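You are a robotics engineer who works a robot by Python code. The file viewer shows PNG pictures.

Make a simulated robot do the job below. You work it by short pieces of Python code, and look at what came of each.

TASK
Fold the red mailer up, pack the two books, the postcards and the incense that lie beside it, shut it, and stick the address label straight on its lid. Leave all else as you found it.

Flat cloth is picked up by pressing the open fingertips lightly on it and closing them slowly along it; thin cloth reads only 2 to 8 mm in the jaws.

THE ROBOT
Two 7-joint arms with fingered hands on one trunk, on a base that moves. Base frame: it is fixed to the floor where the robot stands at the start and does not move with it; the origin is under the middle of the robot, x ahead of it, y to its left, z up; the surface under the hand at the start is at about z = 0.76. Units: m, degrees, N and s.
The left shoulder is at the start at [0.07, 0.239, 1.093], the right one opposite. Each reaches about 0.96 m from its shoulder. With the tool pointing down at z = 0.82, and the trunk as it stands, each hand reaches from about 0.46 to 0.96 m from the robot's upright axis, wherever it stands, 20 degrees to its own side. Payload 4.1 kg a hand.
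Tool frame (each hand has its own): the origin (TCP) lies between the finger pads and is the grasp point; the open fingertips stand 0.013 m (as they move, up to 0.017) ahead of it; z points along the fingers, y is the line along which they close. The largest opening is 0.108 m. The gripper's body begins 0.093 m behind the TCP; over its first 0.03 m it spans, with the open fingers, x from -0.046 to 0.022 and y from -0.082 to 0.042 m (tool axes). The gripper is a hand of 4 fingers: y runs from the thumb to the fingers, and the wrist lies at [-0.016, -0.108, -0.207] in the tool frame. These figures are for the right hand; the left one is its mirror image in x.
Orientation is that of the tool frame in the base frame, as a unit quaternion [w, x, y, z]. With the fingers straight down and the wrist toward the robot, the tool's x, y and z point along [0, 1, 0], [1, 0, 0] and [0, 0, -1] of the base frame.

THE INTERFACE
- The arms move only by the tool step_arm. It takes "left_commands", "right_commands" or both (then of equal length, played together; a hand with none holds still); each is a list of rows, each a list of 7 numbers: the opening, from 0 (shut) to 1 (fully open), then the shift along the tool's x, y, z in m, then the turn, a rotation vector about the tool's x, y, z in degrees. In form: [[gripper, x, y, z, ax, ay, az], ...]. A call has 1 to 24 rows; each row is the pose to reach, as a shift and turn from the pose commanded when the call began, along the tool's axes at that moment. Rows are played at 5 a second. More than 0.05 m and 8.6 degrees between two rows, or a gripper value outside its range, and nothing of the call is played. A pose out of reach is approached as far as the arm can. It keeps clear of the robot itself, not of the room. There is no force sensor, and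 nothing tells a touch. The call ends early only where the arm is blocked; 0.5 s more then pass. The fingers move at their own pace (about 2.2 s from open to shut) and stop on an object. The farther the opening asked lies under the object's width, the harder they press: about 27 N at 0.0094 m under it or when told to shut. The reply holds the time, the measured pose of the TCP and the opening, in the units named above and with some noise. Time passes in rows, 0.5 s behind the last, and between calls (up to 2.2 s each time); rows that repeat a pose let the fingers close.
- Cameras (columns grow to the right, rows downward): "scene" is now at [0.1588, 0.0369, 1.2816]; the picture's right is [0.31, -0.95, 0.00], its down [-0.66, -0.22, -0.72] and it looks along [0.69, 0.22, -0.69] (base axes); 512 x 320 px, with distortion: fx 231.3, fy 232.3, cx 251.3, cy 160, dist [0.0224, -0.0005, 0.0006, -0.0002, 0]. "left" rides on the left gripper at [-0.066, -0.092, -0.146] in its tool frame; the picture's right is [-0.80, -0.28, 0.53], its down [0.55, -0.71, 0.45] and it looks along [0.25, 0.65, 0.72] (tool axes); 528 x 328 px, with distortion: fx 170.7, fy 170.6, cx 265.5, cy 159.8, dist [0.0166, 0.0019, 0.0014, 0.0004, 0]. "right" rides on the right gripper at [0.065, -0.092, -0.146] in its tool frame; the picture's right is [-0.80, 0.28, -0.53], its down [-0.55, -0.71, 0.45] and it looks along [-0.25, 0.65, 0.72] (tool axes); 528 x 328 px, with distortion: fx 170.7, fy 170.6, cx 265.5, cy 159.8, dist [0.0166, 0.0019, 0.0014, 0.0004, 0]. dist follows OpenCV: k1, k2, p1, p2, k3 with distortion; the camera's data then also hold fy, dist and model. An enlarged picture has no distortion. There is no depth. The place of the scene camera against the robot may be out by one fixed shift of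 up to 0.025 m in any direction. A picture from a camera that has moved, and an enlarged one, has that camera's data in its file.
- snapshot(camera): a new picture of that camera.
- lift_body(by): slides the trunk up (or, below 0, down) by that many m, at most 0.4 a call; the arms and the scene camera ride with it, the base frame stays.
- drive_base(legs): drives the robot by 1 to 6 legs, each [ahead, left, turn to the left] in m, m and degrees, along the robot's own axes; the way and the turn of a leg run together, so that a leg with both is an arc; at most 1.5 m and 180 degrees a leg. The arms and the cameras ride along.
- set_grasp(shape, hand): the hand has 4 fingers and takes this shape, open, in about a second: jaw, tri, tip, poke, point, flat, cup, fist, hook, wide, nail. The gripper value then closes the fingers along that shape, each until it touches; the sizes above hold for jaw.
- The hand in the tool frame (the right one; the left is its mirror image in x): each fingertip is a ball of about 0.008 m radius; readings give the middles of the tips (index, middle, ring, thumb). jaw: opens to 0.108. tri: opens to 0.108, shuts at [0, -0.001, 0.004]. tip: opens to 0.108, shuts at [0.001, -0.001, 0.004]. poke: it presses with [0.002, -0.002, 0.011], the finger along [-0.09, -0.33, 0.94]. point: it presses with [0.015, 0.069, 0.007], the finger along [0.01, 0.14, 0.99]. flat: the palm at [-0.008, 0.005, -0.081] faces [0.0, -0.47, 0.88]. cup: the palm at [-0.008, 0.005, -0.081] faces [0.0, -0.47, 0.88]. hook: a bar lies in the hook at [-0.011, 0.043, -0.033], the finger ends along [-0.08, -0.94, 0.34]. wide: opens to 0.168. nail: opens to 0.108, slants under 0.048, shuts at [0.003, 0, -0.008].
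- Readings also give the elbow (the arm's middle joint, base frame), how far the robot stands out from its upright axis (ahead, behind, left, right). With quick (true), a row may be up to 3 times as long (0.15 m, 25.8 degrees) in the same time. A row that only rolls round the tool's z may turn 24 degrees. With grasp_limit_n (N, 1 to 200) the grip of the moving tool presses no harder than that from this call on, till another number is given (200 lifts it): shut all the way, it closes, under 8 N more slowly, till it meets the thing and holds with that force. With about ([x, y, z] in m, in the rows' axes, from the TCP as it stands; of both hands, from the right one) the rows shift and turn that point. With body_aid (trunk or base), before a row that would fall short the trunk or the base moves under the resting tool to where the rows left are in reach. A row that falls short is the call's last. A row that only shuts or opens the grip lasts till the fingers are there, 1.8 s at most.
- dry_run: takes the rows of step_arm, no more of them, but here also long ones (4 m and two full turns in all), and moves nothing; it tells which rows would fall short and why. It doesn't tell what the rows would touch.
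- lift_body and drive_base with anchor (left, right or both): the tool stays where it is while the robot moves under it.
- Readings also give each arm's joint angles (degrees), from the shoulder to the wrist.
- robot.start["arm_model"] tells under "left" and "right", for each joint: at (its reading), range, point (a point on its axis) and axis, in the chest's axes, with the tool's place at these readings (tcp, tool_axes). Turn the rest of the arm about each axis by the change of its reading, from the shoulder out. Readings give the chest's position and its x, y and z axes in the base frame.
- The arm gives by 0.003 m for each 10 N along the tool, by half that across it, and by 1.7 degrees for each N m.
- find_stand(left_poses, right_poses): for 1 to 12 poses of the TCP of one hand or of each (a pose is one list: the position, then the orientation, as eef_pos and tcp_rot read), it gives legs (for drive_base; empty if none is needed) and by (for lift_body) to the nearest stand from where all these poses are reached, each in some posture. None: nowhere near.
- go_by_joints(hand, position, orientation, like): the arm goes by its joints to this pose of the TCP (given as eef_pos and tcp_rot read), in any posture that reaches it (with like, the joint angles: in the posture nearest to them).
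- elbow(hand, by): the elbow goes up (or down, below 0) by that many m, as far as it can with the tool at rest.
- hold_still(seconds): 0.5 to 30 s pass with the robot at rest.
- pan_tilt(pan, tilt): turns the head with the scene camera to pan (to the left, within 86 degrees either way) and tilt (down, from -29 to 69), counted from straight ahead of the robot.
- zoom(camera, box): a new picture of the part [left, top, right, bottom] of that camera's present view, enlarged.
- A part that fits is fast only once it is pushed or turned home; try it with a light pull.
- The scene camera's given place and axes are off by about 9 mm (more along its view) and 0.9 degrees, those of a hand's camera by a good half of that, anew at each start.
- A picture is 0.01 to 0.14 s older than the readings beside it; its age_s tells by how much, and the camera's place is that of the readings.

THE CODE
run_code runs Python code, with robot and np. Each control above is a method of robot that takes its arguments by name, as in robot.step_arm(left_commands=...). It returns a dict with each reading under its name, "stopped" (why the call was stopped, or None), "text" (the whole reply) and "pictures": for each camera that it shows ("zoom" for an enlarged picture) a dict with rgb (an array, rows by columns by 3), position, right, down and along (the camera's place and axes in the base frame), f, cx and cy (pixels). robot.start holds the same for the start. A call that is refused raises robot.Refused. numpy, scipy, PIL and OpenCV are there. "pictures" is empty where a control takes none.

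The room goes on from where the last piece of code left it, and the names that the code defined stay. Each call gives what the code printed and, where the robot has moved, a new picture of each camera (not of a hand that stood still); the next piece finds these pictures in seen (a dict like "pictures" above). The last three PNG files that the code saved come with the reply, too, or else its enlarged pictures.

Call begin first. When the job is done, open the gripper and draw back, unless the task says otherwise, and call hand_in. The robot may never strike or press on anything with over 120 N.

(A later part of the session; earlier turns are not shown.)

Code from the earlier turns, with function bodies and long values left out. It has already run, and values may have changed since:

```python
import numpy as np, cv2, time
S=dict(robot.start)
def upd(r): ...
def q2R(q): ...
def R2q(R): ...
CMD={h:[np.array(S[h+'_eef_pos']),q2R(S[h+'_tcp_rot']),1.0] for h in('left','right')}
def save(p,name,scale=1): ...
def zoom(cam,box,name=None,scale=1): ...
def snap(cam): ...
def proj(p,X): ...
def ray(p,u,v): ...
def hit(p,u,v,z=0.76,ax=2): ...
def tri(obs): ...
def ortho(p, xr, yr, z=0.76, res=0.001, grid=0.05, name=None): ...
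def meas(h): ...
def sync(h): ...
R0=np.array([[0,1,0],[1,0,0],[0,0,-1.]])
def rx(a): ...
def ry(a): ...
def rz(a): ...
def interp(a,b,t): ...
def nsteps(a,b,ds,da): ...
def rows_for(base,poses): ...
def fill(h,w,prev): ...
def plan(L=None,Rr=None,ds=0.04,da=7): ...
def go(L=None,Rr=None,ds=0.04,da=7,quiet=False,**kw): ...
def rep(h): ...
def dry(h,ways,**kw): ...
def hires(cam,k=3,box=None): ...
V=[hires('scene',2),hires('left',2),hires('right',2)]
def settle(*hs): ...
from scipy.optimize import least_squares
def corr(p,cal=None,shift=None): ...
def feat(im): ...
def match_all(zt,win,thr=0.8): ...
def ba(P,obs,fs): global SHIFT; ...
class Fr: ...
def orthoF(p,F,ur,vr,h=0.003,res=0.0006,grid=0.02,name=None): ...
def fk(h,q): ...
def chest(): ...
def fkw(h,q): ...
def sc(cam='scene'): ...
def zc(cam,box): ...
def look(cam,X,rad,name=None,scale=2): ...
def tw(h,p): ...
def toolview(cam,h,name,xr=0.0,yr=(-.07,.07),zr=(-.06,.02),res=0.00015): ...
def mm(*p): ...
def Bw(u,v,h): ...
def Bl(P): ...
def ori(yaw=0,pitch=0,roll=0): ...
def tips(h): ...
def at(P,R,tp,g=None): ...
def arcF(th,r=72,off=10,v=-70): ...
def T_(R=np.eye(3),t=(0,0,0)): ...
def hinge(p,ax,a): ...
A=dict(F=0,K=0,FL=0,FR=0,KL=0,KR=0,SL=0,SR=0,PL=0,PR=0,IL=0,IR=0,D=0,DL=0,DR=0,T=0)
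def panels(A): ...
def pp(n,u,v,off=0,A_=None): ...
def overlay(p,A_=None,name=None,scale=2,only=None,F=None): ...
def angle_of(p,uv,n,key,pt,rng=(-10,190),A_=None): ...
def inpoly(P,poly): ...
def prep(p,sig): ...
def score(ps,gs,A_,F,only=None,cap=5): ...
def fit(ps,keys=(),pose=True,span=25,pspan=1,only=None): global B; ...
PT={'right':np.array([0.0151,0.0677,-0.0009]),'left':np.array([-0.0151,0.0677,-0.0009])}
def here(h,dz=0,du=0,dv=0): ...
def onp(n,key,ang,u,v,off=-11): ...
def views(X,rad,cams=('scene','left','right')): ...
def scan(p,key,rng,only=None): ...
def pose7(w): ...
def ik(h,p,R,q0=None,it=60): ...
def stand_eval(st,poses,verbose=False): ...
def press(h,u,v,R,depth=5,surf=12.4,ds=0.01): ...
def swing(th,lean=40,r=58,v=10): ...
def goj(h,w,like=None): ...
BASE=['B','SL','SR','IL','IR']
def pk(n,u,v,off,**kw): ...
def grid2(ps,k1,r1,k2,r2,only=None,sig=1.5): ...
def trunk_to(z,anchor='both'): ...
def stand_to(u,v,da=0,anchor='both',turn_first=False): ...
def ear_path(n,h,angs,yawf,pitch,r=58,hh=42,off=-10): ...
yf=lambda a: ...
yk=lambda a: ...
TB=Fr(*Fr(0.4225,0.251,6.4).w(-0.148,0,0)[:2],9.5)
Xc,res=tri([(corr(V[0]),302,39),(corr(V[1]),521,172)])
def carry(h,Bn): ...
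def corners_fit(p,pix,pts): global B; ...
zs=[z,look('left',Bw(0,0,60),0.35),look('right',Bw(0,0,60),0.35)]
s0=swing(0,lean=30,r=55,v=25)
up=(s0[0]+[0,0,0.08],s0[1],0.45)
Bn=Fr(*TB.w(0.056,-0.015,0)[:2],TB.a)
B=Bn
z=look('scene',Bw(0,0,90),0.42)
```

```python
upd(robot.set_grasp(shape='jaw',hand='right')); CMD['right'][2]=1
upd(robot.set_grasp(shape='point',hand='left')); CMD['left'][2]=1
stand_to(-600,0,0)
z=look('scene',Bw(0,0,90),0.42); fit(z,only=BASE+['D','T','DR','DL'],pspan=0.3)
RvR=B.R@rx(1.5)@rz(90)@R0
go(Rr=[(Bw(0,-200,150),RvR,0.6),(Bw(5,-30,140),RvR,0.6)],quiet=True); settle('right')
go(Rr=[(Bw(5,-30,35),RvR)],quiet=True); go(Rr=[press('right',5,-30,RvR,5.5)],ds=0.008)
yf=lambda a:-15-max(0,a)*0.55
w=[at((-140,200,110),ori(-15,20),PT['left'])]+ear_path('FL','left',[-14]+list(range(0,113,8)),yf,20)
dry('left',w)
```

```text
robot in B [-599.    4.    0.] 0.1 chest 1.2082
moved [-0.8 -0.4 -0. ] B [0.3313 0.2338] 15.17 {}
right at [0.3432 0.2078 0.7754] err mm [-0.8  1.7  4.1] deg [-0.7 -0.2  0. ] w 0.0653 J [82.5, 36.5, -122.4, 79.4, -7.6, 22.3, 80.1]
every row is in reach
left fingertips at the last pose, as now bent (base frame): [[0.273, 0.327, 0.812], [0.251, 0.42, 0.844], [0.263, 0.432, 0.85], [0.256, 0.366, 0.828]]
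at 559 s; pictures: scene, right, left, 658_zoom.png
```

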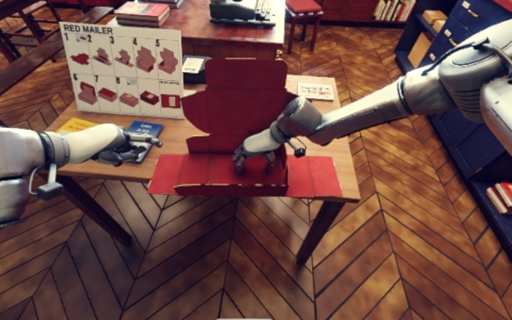

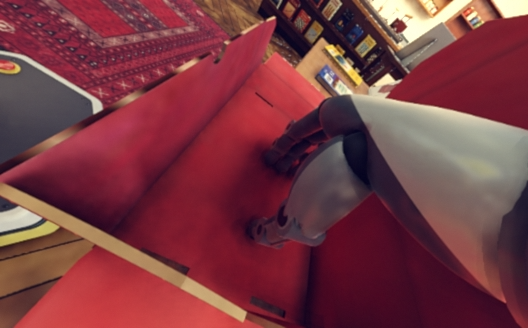

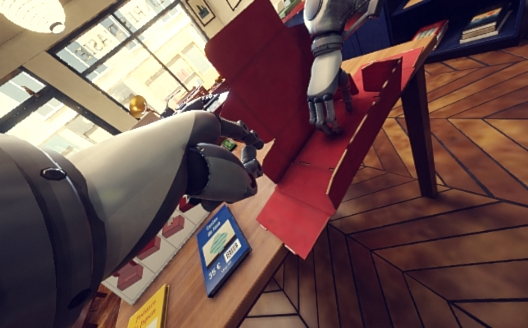

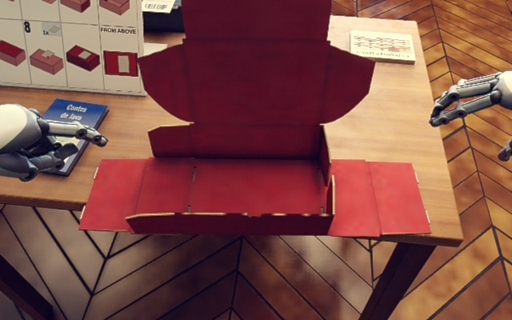

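```python
go(L=w[:1],quiet=True); settle('left')
go(L=w[1:],ds=0.01); upd(robot.hold_still(seconds=7))
go(L=ear_path('FL','left',range(104,63,-8),yf,20)+[at((-30,225,60),ori(-70,20),PT['left'])],ds=0.015,quiet=True)
yk=lambda a:-90+max(0,a)*0.1
w=[at((100,235,50),ori(-90,20),PT['left'])]+ear_path('KL','left',[-12]+list(range(0,113,8)),yk,20,r=62,hh=42)
dry('left',w)
go(L=w[:1],quiet=True); settle('left')
go(L=w[1:],ds=0.01); upd(robot.hold_still(seconds=7))
go(L=ear_path('KL','left',range(104,63,-8),yk,20,r=62)+[at((-20,230,90),ori(-60,20),PT['left'])],ds=0.015)
upd(robot.hold_still(seconds=2))
A.update(FL=85,KL=85); zs=[look('scene',Bw(0,60,50),0.25),look('right',Bw(0,110,40),0.15),look('left',Bw(0,110,40),0.2)]
fit(zs[:1],only=BASE+['D','DL'],pspan=0.3)
fit(zs,['KL','FL','F','K'],pose=False,span=10); overlay(zs[0],name='a.png'); overlay(zs[2],name='b.png')
```

```text
left at [0.2526 0.3928 0.791 ] err mm [-2.7  1.3  2.2] deg [ 0.3 -0.2  0. ] w 0.1033 J [59.0, 63.4, -102.4, 96.6, 8.2, 20.8, 49.6]
left hand would fall short: row 1, 2 (row 1: the arm is stretched; short by 0.008 m and 1.0 degrees; another posture of the arm reaches the last pose; with body_aid the robot looks for a place from which the rows are in reach)
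left fingertips at the last pose, as now bent (base frame): [[0.326, 0.344, 0.809], [0.309, 0.436, 0.841], [0.321, 0.448, 0.847], [0.311, 0.382, 0.825]]
left at [0.3096 0.4049 0.7858] err mm [-3.1 -0.6  1.1] deg [ 0.  -0.1 -0.3] w 0.0001 J [63.9, 56.3, -106.0, 82.2, 8.6, 31.1, 53.2]
left at [0.2154 0.5042 0.8286] err mm [-2.1 -1.7  2.6] deg [ 0.2  0.1 -0.3] w 0.1036 J [49.1, 79.4, -91.9, 105.1, 13.9, 16.5, 48.1]
moved [-1.4  1.6  0. ] B [0.3295 0.235 ] 15.19 {}
moved [0 0 0] B [0.3295 0.235 ] 15.19 {'KL': 82.9, 'FL': 89.2, 'F': 86.9, 'K': 83.4}
at 599 s; pictures: scene, left, a.png, b.png
```

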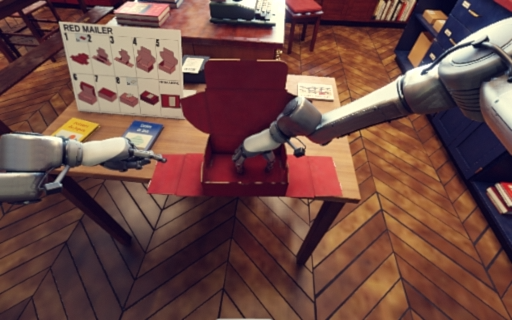

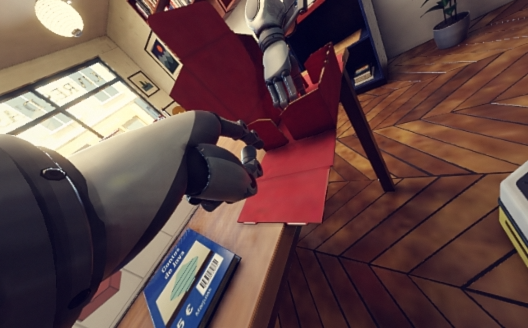

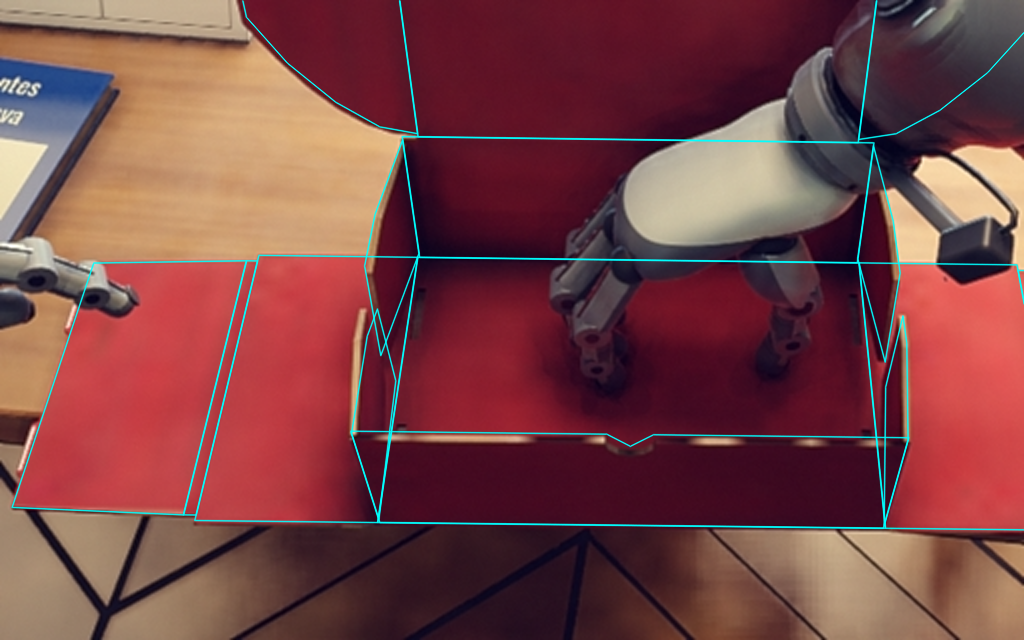

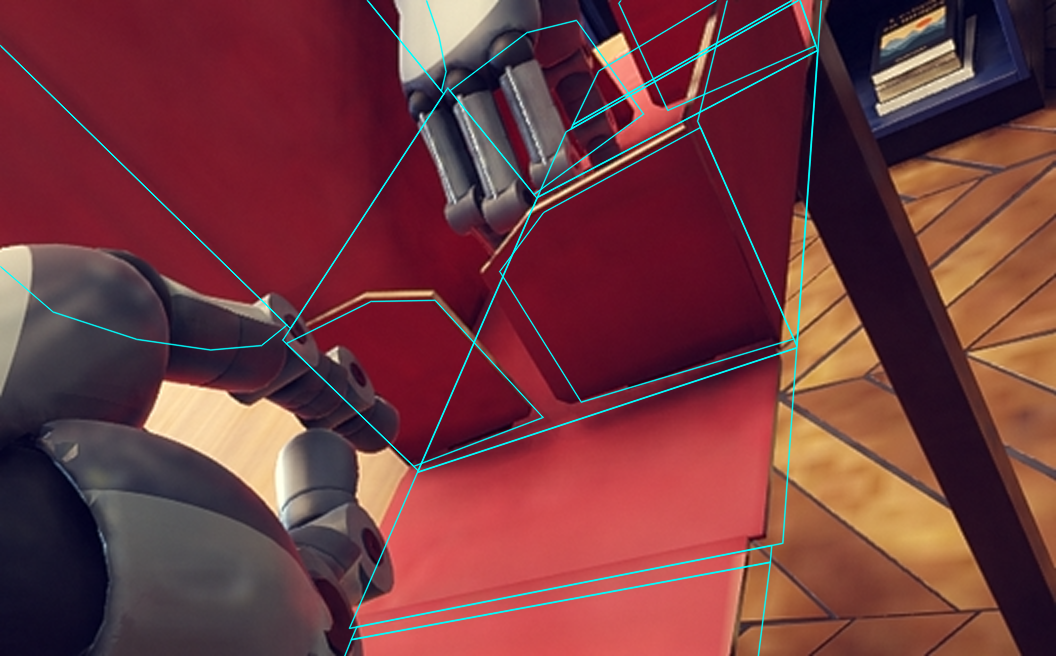

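```python
go(Rr=[(here('right',20),None,0.45),(None,None,0.45)],quiet=True)
go(Rr=[(Bw(0,-45,35),RvR)],quiet=True); go(Rr=[press('right',0,-45,RvR,6)],ds=0.008)
z=look('scene',Bw(0,0,60),0.3); im=overlay(z)
for h in('left','right'):
    for uv in proj(z,tw(h,np.array(S[h+'_fingertips']))): cv2.circle(im,(int(uv[0]*2),int(uv[1]*2)),3,(0,255,0),-1)
save(im,'a.png')
def side_pt(n,Sa,psi,u,r,off,which='I'):
    s=1 if n=='L' else -1
    v=s*((213+r) if which=='I' else (120.5+r))
    return pk(which+n,u,v,off,**{'S'+n:Sa,'P'+n:psi/2,'I'+n:psi/2})
def go1(h,n):
    s=1 if n=='L' else -1; w=[]
    for Sa in range(0,89,8):
        w.append(at(side_pt(n,Sa,min(12,Sa*0.5),-58,62,-10-9*np.cos(np.radians(Sa))),ori(-20*s,60-20*Sa/88),PT[h]))
    for psi in range(20,101,8):
        w.append(at(side_pt(n,89,psi,-58,62,-10),ori(-20*s,40),PT[h]))
    return w
w=go1('left','L'); pre=[at((-125,300,60),ori(-20,45),PT['left']),at((-115,295,-22),ori(-20,60),PT['left']),at((-58,275,-22),ori(-20,60),PT['left'])]
dry('left',pre+w[::2])
```

```text
right at [0.3405 0.1933 0.7759] err mm [-0.8  1.7  5.7] deg [-0.6 -0.2  0.1] w 0.0492 J [82.1, 38.6, -122.3, 81.6, -8.4, 21.7, 79.5]
every row is in reach
left fingertips at the last pose, as now bent (base frame): [[0.256, 0.271, 0.856], [0.162, 0.305, 0.854], [0.157, 0.322, 0.857], [0.212, 0.279, 0.856]]
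at 602 s; pictures: scene, right, a.png
```

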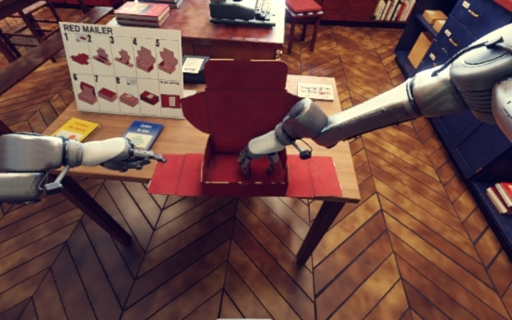

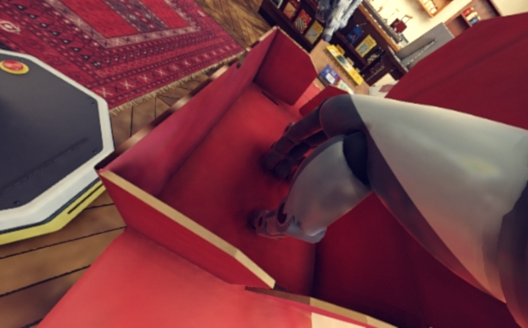

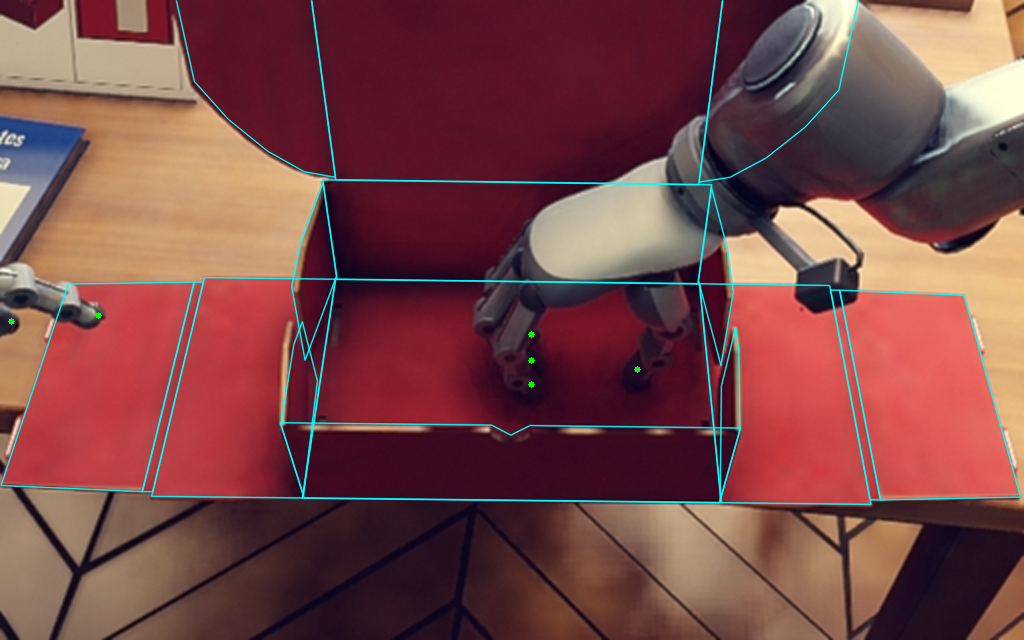

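```python
go(L=pre[:1],quiet=True); settle('left')
go(L=pre[1:],ds=0.02)
go(L=w[:12],ds=0.012)
A.update(SL=88,PL=6,IL=6)
zs=[look('scene',Bw(0,80,80),0.25),look('right',Bw(0,110,60),0.2)]; overlay(zs[0],name='a.png'); overlay(zs[1],name='b.png')
```

```text
left at [0.1685 0.5031 0.6781] err mm [-1.3  0.1 -0.8] deg [-0.1  0.1  0.1] w 0.1036 J [-12.9, 26.0, -22.8, 82.7, 13.1, 35.7, 7.2]
left at [0.1909 0.3569 0.874 ] err mm [-0.7 -0.4 -0.1] deg [-0.4  0.   0.4] w 0.0002 J [-14.7, 15.9, -25.8, 134.3, -5.1, -37.9, 13.4]
at 613 s; pictures: scene, left, a.png, b.png
```

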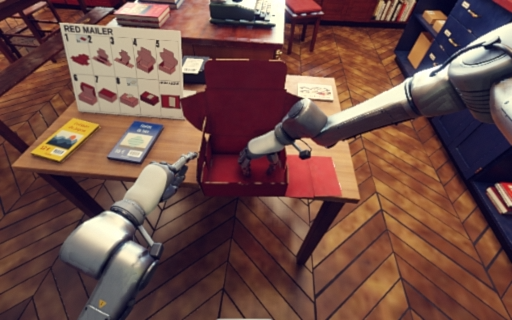

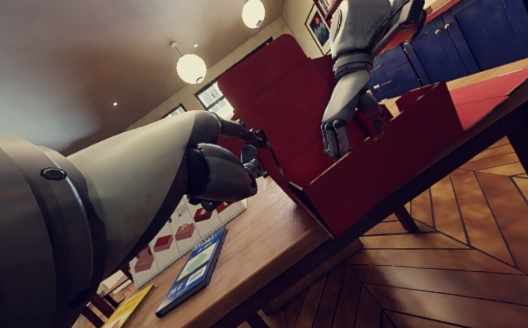

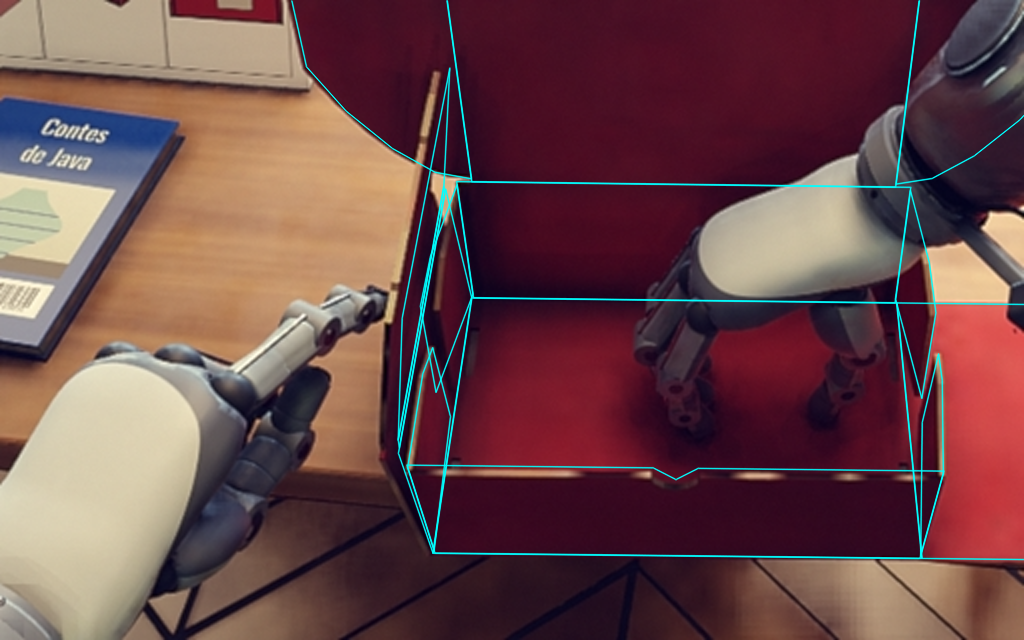

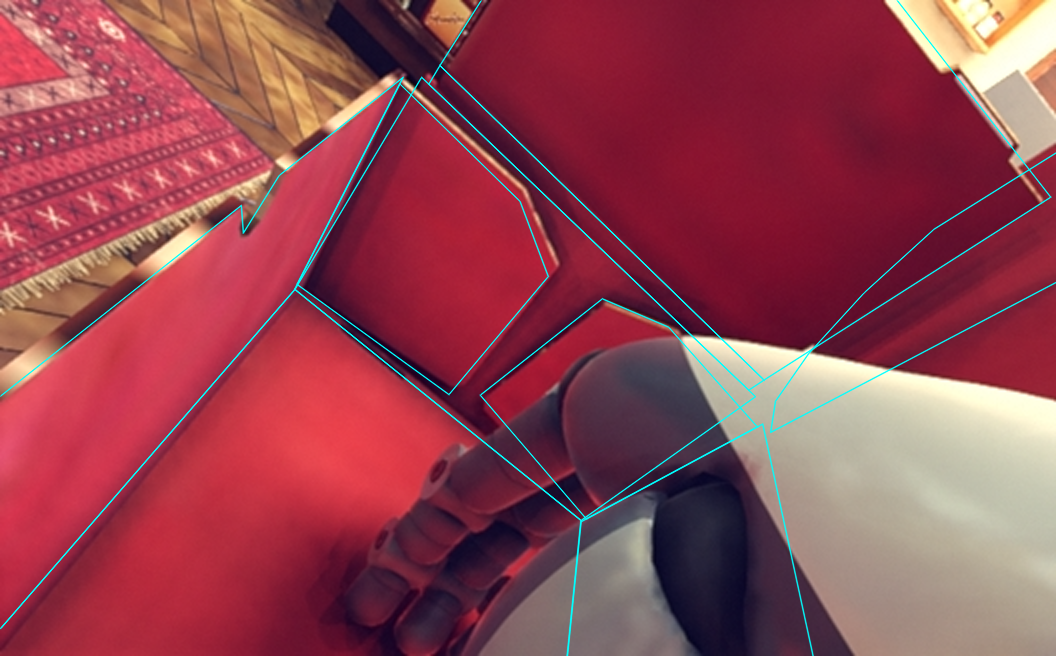

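```python
go(L=w[12:17],ds=0.01)
A.update(SL=90,PL=26,IL=26)
zs=[look('scene',Bw(0,80,80),0.25)]; overlay(zs[0],name='a.png')
go(L=w[17:],ds=0.01)
upd(robot.hold_still(seconds=6))
A.update(SL=90,PL=50,IL=50)
zs=[look('scene',Bw(0,80,80),0.25),look('right',Bw(0,90,60),0.2)]; overlay(zs[0],name='b.png'); overlay(zs[1],name='c.png')
```

```text
left at [0.2033 0.3127 0.8577] err mm [-0.1 -1.3  0.2] deg [-0.1  0.   0.1] w 0.1039 J [-14.1, 11.9, -31.6, 129.8, -14.5, -36.3, 17.1]
left at [0.2097 0.291  0.8093] err mm [ 0.3 -0.9 -0.1] deg [-0.1 -0.2 -0.1] w 0.0 J [-16.0, 9.0, -32.9, 120.6, -20.6, -26.9, 20.3]
at 622 s; pictures: scene, left, a.png, b.png, c.png
```

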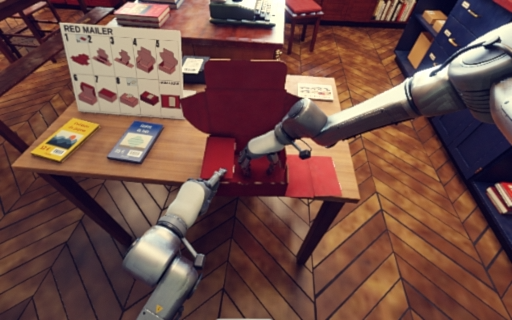

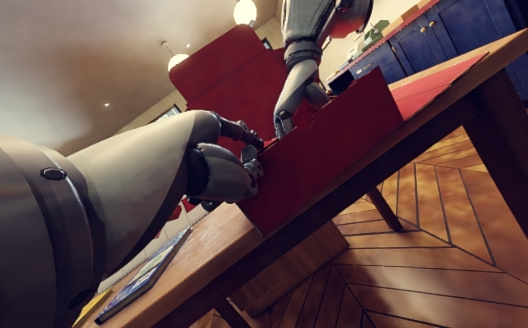

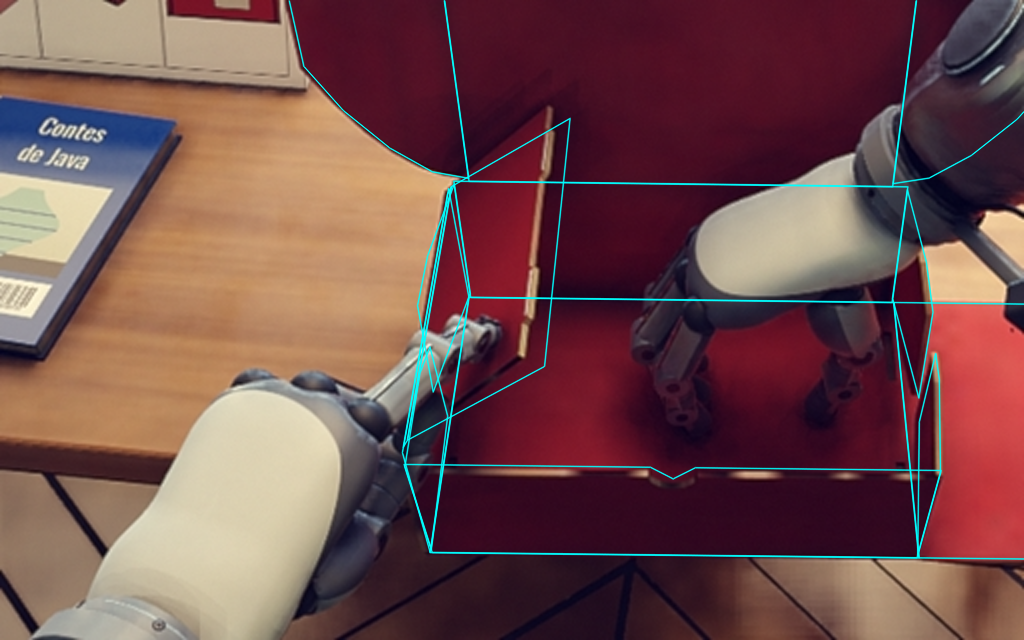

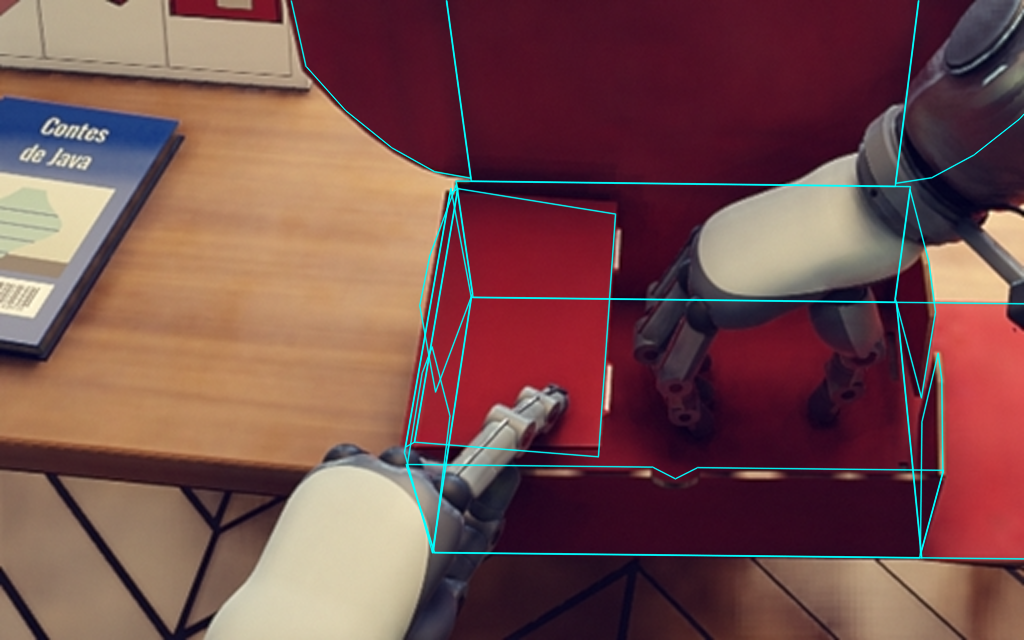

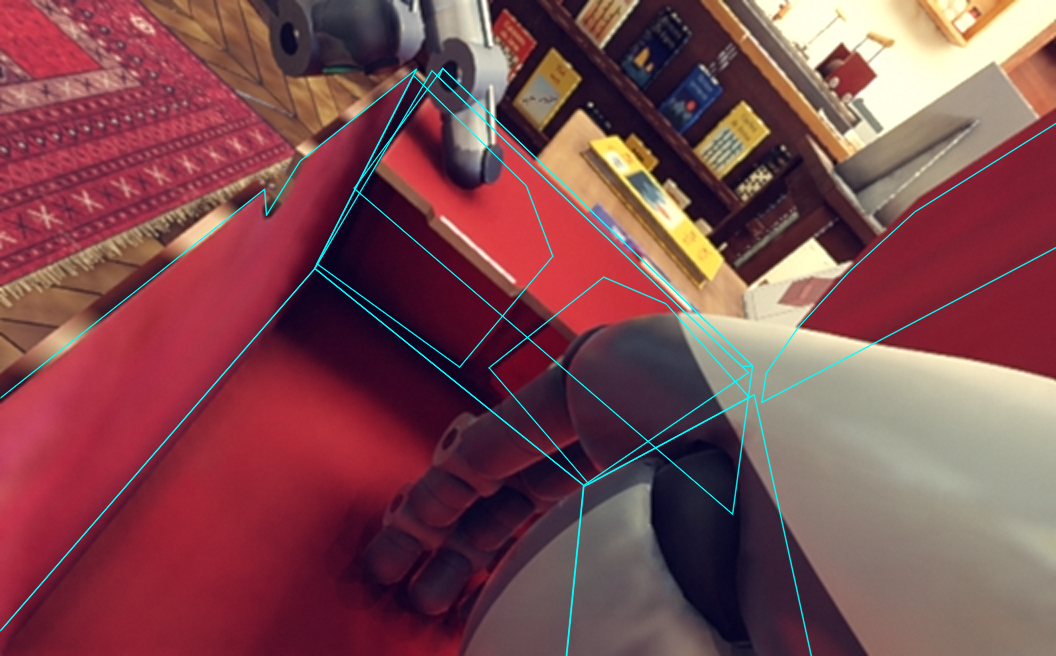

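```python
wb=[at(side_pt('L',Sa,psi,-58,62,-12),ori(-20,40),PT['left']) for Sa,psi in[(89,90),(87,80),(82,70),(76,60),(68,52),(60,44),(52,36)]]
go(L=wb+[(wb[-1][0]+B.R@mm(-70,40,0),None)],ds=0.015)
upd(robot.set_grasp(shape='jaw',hand='left')); CMD['left'][2]=1
upd(robot.hold_still(seconds=2))
zs=[look('scene',Bw(0,100,80),0.25),look('left',Bw(-30,130,80),0.2),look('right',Bw(0,110,80),0.25)]
def fit_side(zs,n,Sr,Pr):
    gs=[prep(p,1.5) for p in zs]; res=[(score(zs,gs,{**A,'S'+n:a,'P'+n:b/2,'I'+n:b/2},B,['S'+n,'I'+n]),a,b) for a in np.arange(*Sr) for b in np.arange(*Pr)]
    res.sort(reverse=True); print([(int(s),float(a),float(b)) for s,a,b in res[:4]]); A['S'+n]=float(res[0][1]); A['P'+n]=A['I'+n]=float(res[0][2])/2
fit_side(zs,'L',(54,80,1.5),(36,86,2)); overlay(zs[0],name='a.png'); overlay(zs[1],name='b.png')
```

```text
left at [0.0973 0.4415 0.8532] err mm [ 1.4 -1.2 -0.9] deg [ 0.   0.  -0.2] w 0.0001 J [-29.4, 34.8, -17.8, 135.4, -2.1, -18.8, 24.1]
[(863, 66.0, 64.0), (848, 66.0, 62.0), (826, 67.5, 60.0), (826, 67.5, 62.0)]
at 629 s; pictures: scene, left, a.png, b.png
```

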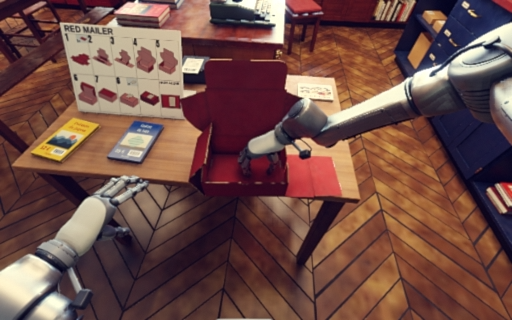

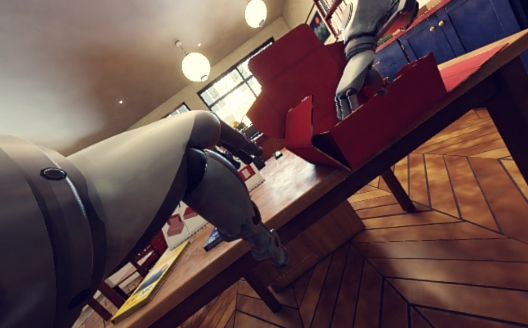

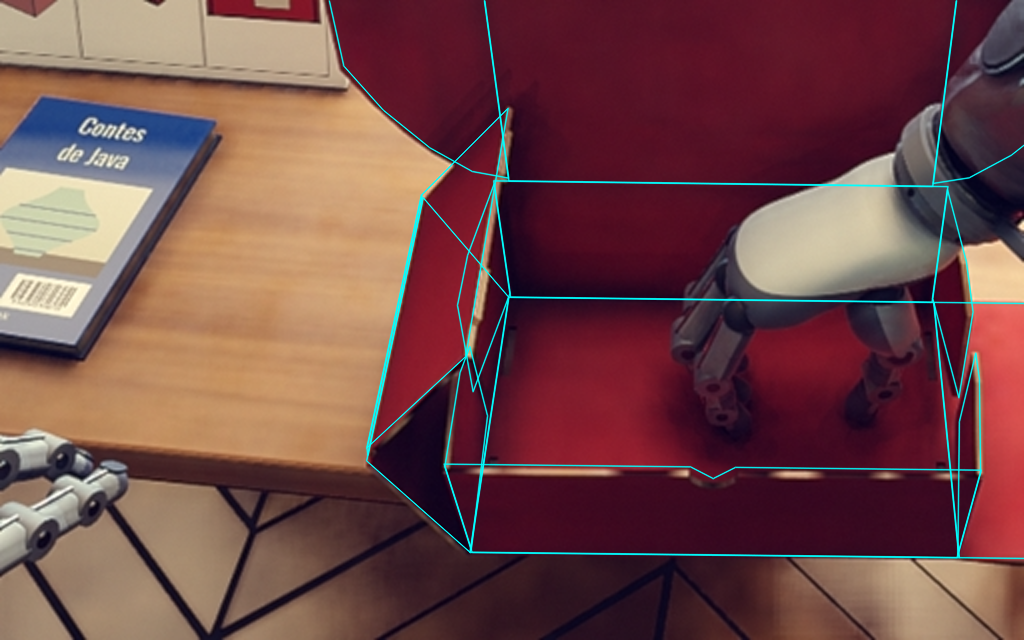

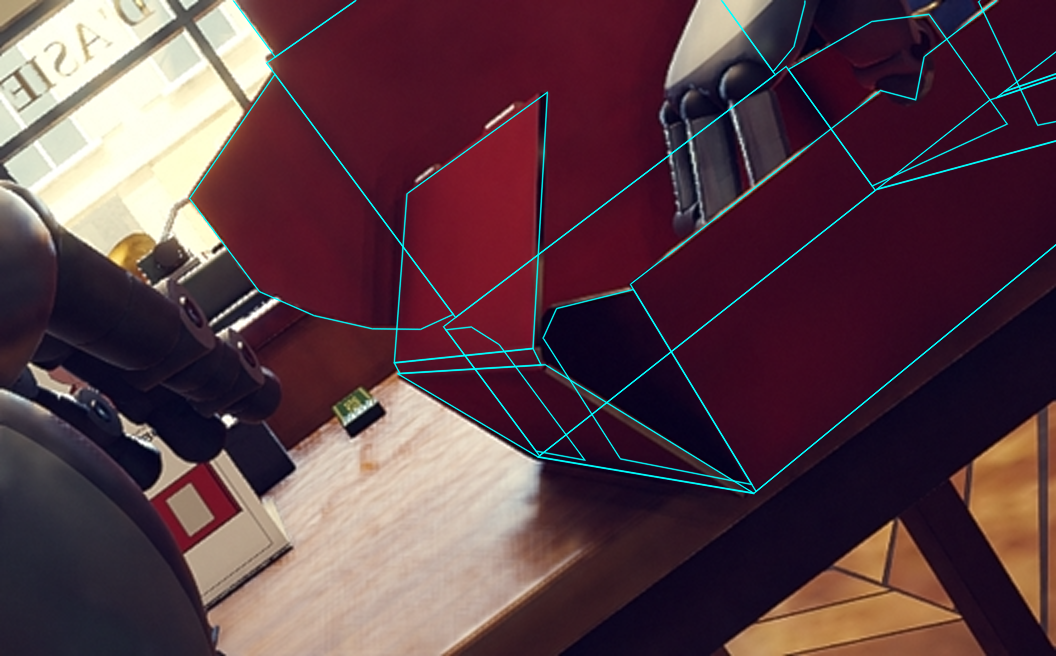

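```python
go(Rr=[(here('right',15),None,0.45)]+[(None,None,0.1)]*3,quiet=True)
go(Rr=[(Bw(8,-62,30),RvR)],quiet=True); go(Rr=[press('right',8,-62,RvR,5.5)],ds=0.008)
def straddle(n,Sa,psi,tz=None,pitch=None,g=None,rf=62,off=-10.5,u=-10,tgap=10.5):
    s=1 if n=='L' else -1
    f=side_pt(n,Sa,psi,u,rf,off); fx,fz=120.5-s*f[1],f[2]
    if tz is not None:
        tx=-tgap-(tz-3)/np.tan(np.radians(Sa)); d=np.hypot(fx-tx,fz-tz); pitch=np.degrees(np.arctan2(fz-tz,fx-tx))+np.degrees(0.0015/(d/1000)); g=(d/2-8)/53.5
    R=ori(-90*s,pitch); tp=np.array([0,0.008+0.0535*g,0.004])
    return (Bw(*f)-R@tp,R,float(g))
def roll_plan(n):
    S0,p0=A['S'+n],2*A['P'+n]
    pre=[straddle(n,S0,p0,pitch=35,g=0.9,off=-45),straddle(n,S0,p0,pitch=35,g=0.9,off=-14)]
    a=[straddle(n,S0+(88-S0)*t,p0+(80-p0)*t,pitch=35,g=0.9) for t in(0.25,0.5,0.75,1)]
    b=[straddle(n,89,87,tz=53,tgap=22)]+[straddle(n,89,ps,tz=z_) for ps,z_ in[(95,55),(105,55),(115,55),(125,55),(135,55)]]
    c=[straddle(n,89.5,ps,tz=z_) for ps,z_ in[(143,52),(150,48),(157,44),(163,41),(169,38),(175,35),(180,33)]]
    return pre,a,b,c
pre,a_,b_,c_=roll_plan('L')
for w in pre+a_+b_+c_: print(np.round(Bl(w[0])),round(w[2],2),end='; ')
print(stand_eval((0,0,0,0),{'left':[pre[0],a_[-1],b_[-1],c_[-1]]},True))
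```

```text
right at [0.3533 0.1768 0.7761] err mm [-0.2 -0.4  5.4] deg [-0.3 -0.   0. ] w 0.0109 J [81.0, 39.9, -121.8, 79.5, -8.1, 24.3, 77.8]
[-10. 198. 135.] 0.9; [-10. 174. 116.] 0.9; [-10. 154. 110.] 0.9; [-10. 138. 105.] 0.9; [-10. 123.  97.] 0.9; [-10. 110.  88.] 0.9; [-10. 102.  84.] 0.81; [-10.  95.  80.] 0.68; [-10.  95.  75.] 0.64; [-10.  95.  69.] 0.59; [-10.  96.  64.] 0.54; [-10.  98.  59.] 0.48; [-10. 100.  54.] 0.43; [-10. 103.  49.] 0.38; [-10. 106.  44.] 0.32; [-10. 109.  41.] 0.27; [-10. 112.  38.] 0.22; [-10. 115.  35.] 0.16; [-10. 117.  34.] 0.11; left [ 56.  64. -88.  81.  -3.  56.  59.] elbow [-276.  528.  383.]
left [ 49.  53. -78.  78. -13.  48.  65.] elbow [-260.  486.  314.]
left [ 67.  50. -91.  80. -50.  39. 105.] elbow [-199.  446.  386.]
left [ 67.  47. -89.  78. -66.  45. 118.] elbow [-191.  431.  381.]
[59, 58, 56, 54]
at 633 s; pictures: scene, right
```

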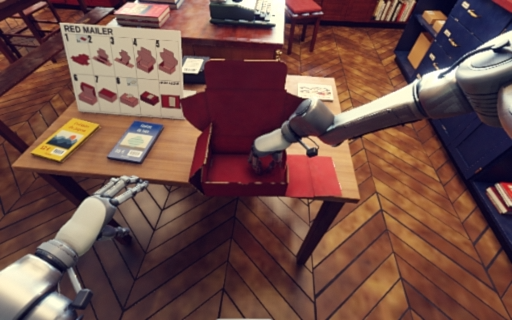

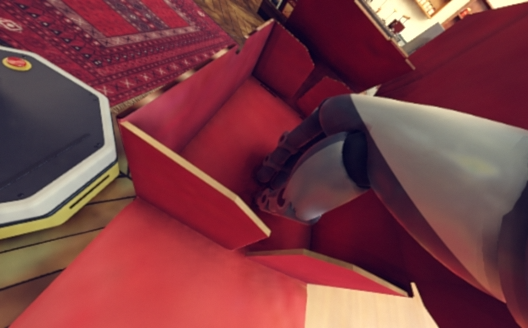

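```python
go(L=[(here('left',130,20,90),ori(-35,30))]); settle('left')
goj('left',(Bw(-70,330,240),ori(-80,30)),[56,64,-88,81,-3,56,59])
go(L=[(pre[0][0]+B.R@mm(0,30,30),pre[0][1],0.9)]); settle('left')
go(L=pre,ds=0.015,grasp_limit_n=15)
go(L=a_,ds=0.01)
A.update(SL=88,PL=40,IL=40)
overlay(look('scene',Bw(0,80,80),0.25),name='a.png'); overlay(look('left',Bw(-20,90,70),0.15),name='b.png')
```

```text
left at [0.0921 0.534  0.9828] err mm [ 0.5 -0.8 -1.3] deg [-0.3  0.  -0.3] w 0.1053 J [-36.9, 84.2, 5.1, 138.2, 28.8, -5.9, 38.5]
left at [0.1763 0.5342 1.0001] err mm [0. 0. 0.] deg [0. 0. 0.] w 0.1053 J [38.1, 87.2, -62.2, 95.6, -12.6, 55.8, 72.8]
left at [0.2595 0.4531 0.9254] err mm [-0.7  0.9 -0.1] deg [-0.1 -0.1 -0.2] w 0.1014 J [45.6, 64.3, -67.9, 78.2, -17.6, 62.0, 70.3]
left at [0.2733 0.3994 0.8765] err mm [-1.  -0.9  1. ] deg [-0.1 -0.  -0.3] w 0.0989 J [44.3, 57.4, -69.5, 77.3, -19.6, 56.1, 68.8]
left at [0.2918 0.338  0.8476] err mm [ 0.6 -0.2 -0.8] deg [-0.1 -0.  -0.3] w 0.0984 J [44.8, 50.8, -71.1, 76.9, -21.4, 49.9, 69.4]
at 644 s; pictures: scene, left, a.png, b.png
```

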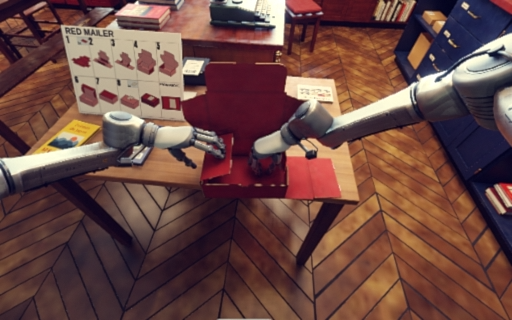

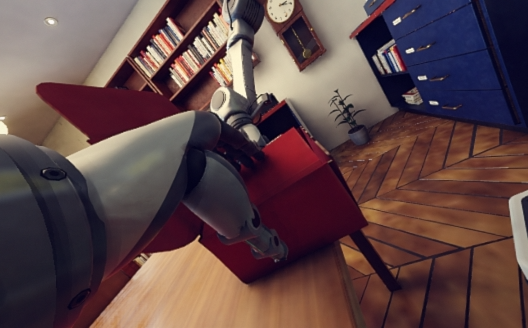

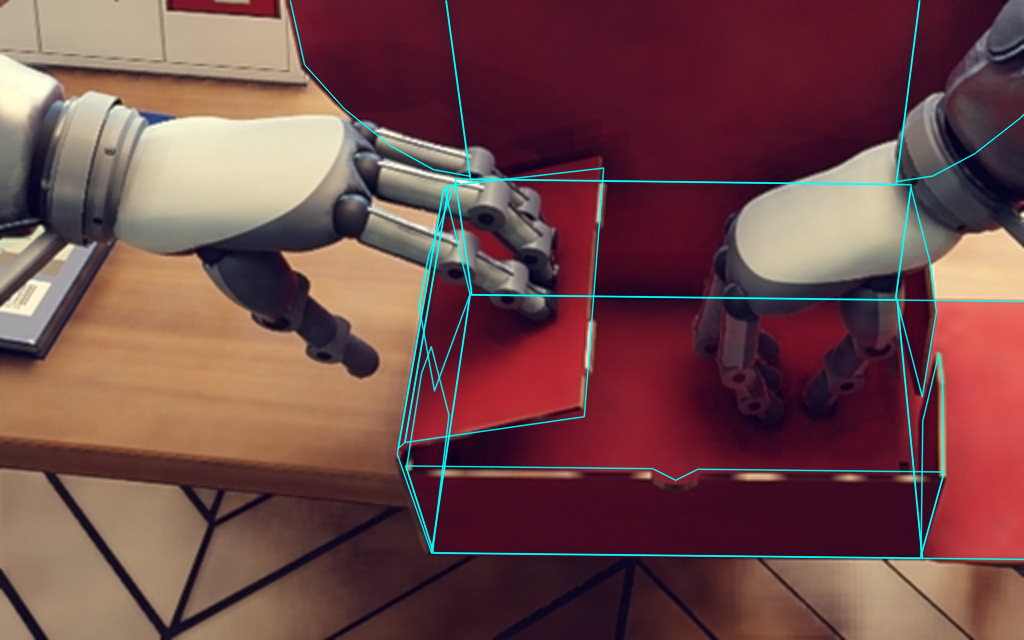

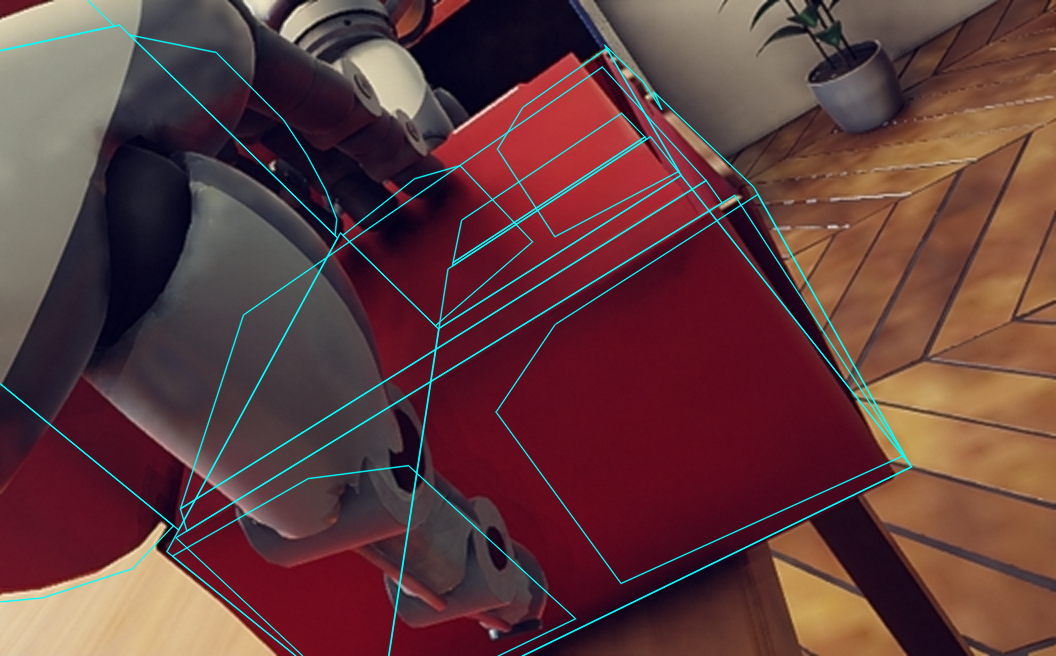

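```python
def slow(ws):
    out=[]
    for w in ws: out+=[w,w]
    return out
go(L=slow(b_),ds=0.03,da=8.4)
print(tips('left'))
A.update(SL=89,PL=67,IL=67)
overlay(look('scene',Bw(0,80,60),0.2),name='a.png'); overlay(look('right',Bw(-20,90,50),0.15),name='b.png',only=['IL','F','FL','B'])
```

```text
left at [0.2939 0.3264 0.819 ] err mm [-0.2 -0.9  0.1] deg [-0.   0.3  0.2] w 0.0489 J [70.1, 49.9, -98.4, 82.1, -44.1, 34.6, 102.2]
[[-17.5389  64.7666  55.5011]
 [ -1.0306  63.5547  56.1617]
 [ 17.2742  69.0016  60.3385]
 [ -7.0695 128.8149  54.3769]]
at 647 s; pictures: scene, left, a.png, b.png
```

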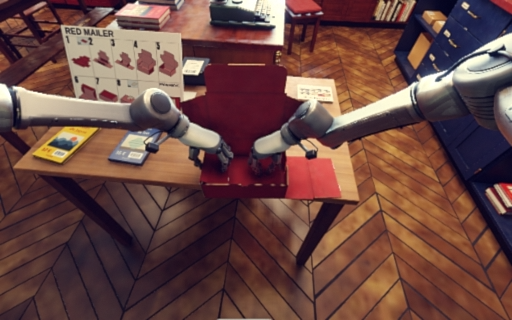

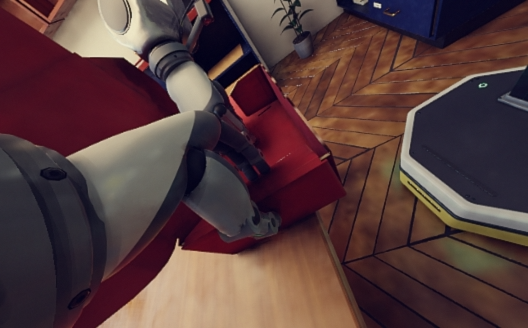

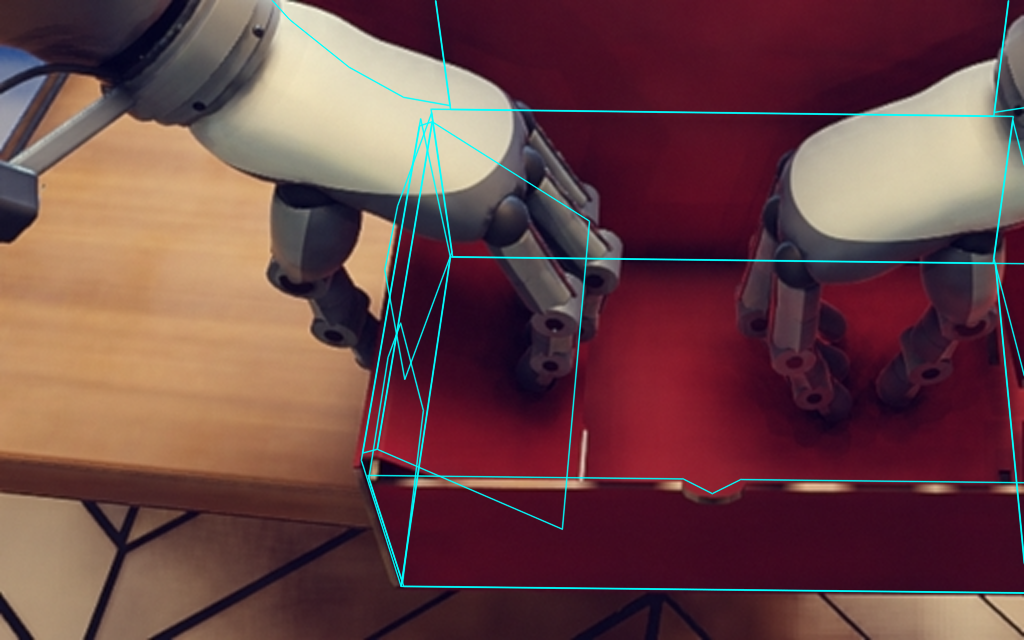

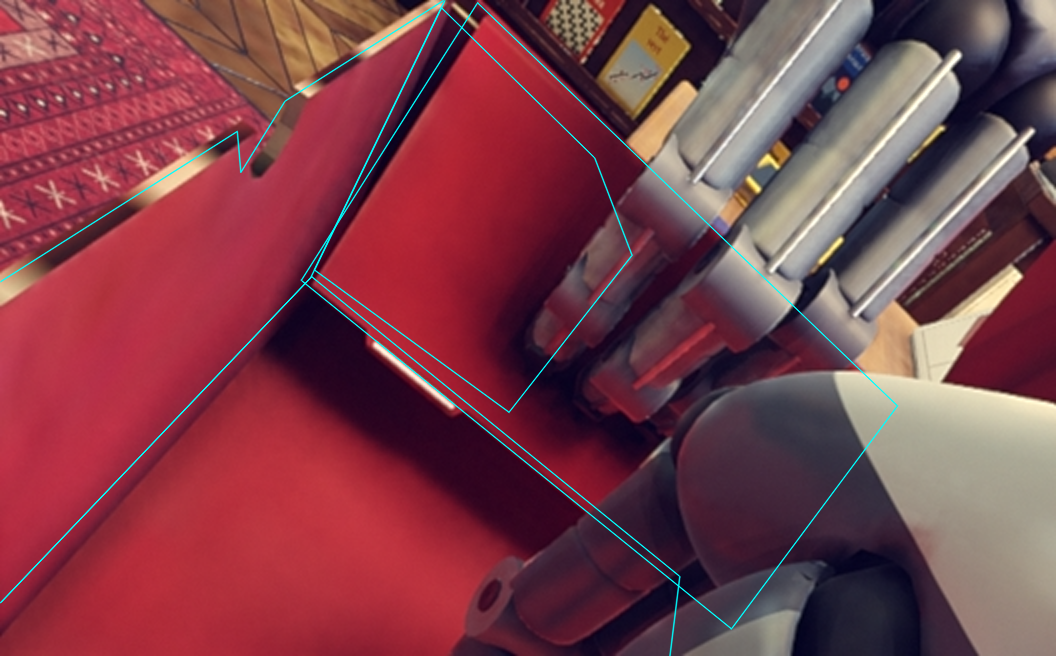

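```python
go(L=slow(c_),ds=0.03,da=8.4); print(tips('left'))
look('right',Bw(-35,112,15),0.07,'a.png')
go(L=[(None,None,0)]*5,grasp_limit_n=15); print(tips('left'))
look('right',Bw(-35,112,15),0.07,'b.png')
A.update(SL=90,PL=90,IL=90)
look('scene',Bw(0,100,40),0.15,'c.png')
```

```text
left at [0.2908 0.3386 0.8007] err mm [ 1.7 -7.   7.2] deg [-0.7 -0.1  0. ] w 0.0261 J [76.4, 46.8, -106.9, 80.4, -49.9, 34.1, 110.6]
[[-19.1295  92.0114  34.4154]
 [ -0.1296  89.9852  33.7306]
 [ 16.9745  90.8834  38.4702]
 [-10.1322 125.8939  40.6299]]
left at [0.2908 0.3386 0.8007] err mm [ 1.7 -7.   7.2] deg [-0.7 -0.1  0. ] w 0.0266 J [76.4, 46.8, -106.9, 80.4, -49.9, 34.0, 110.7]
[[-19.1295  92.0114  34.4154]
 [ -0.1296  89.9852  33.7306]
 [ 16.9745  90.8834  38.4702]
 [ -9.2307 125.0065  42.0263]]
at 652 s; pictures: scene, right, left, a.png, b.png, c.png
```

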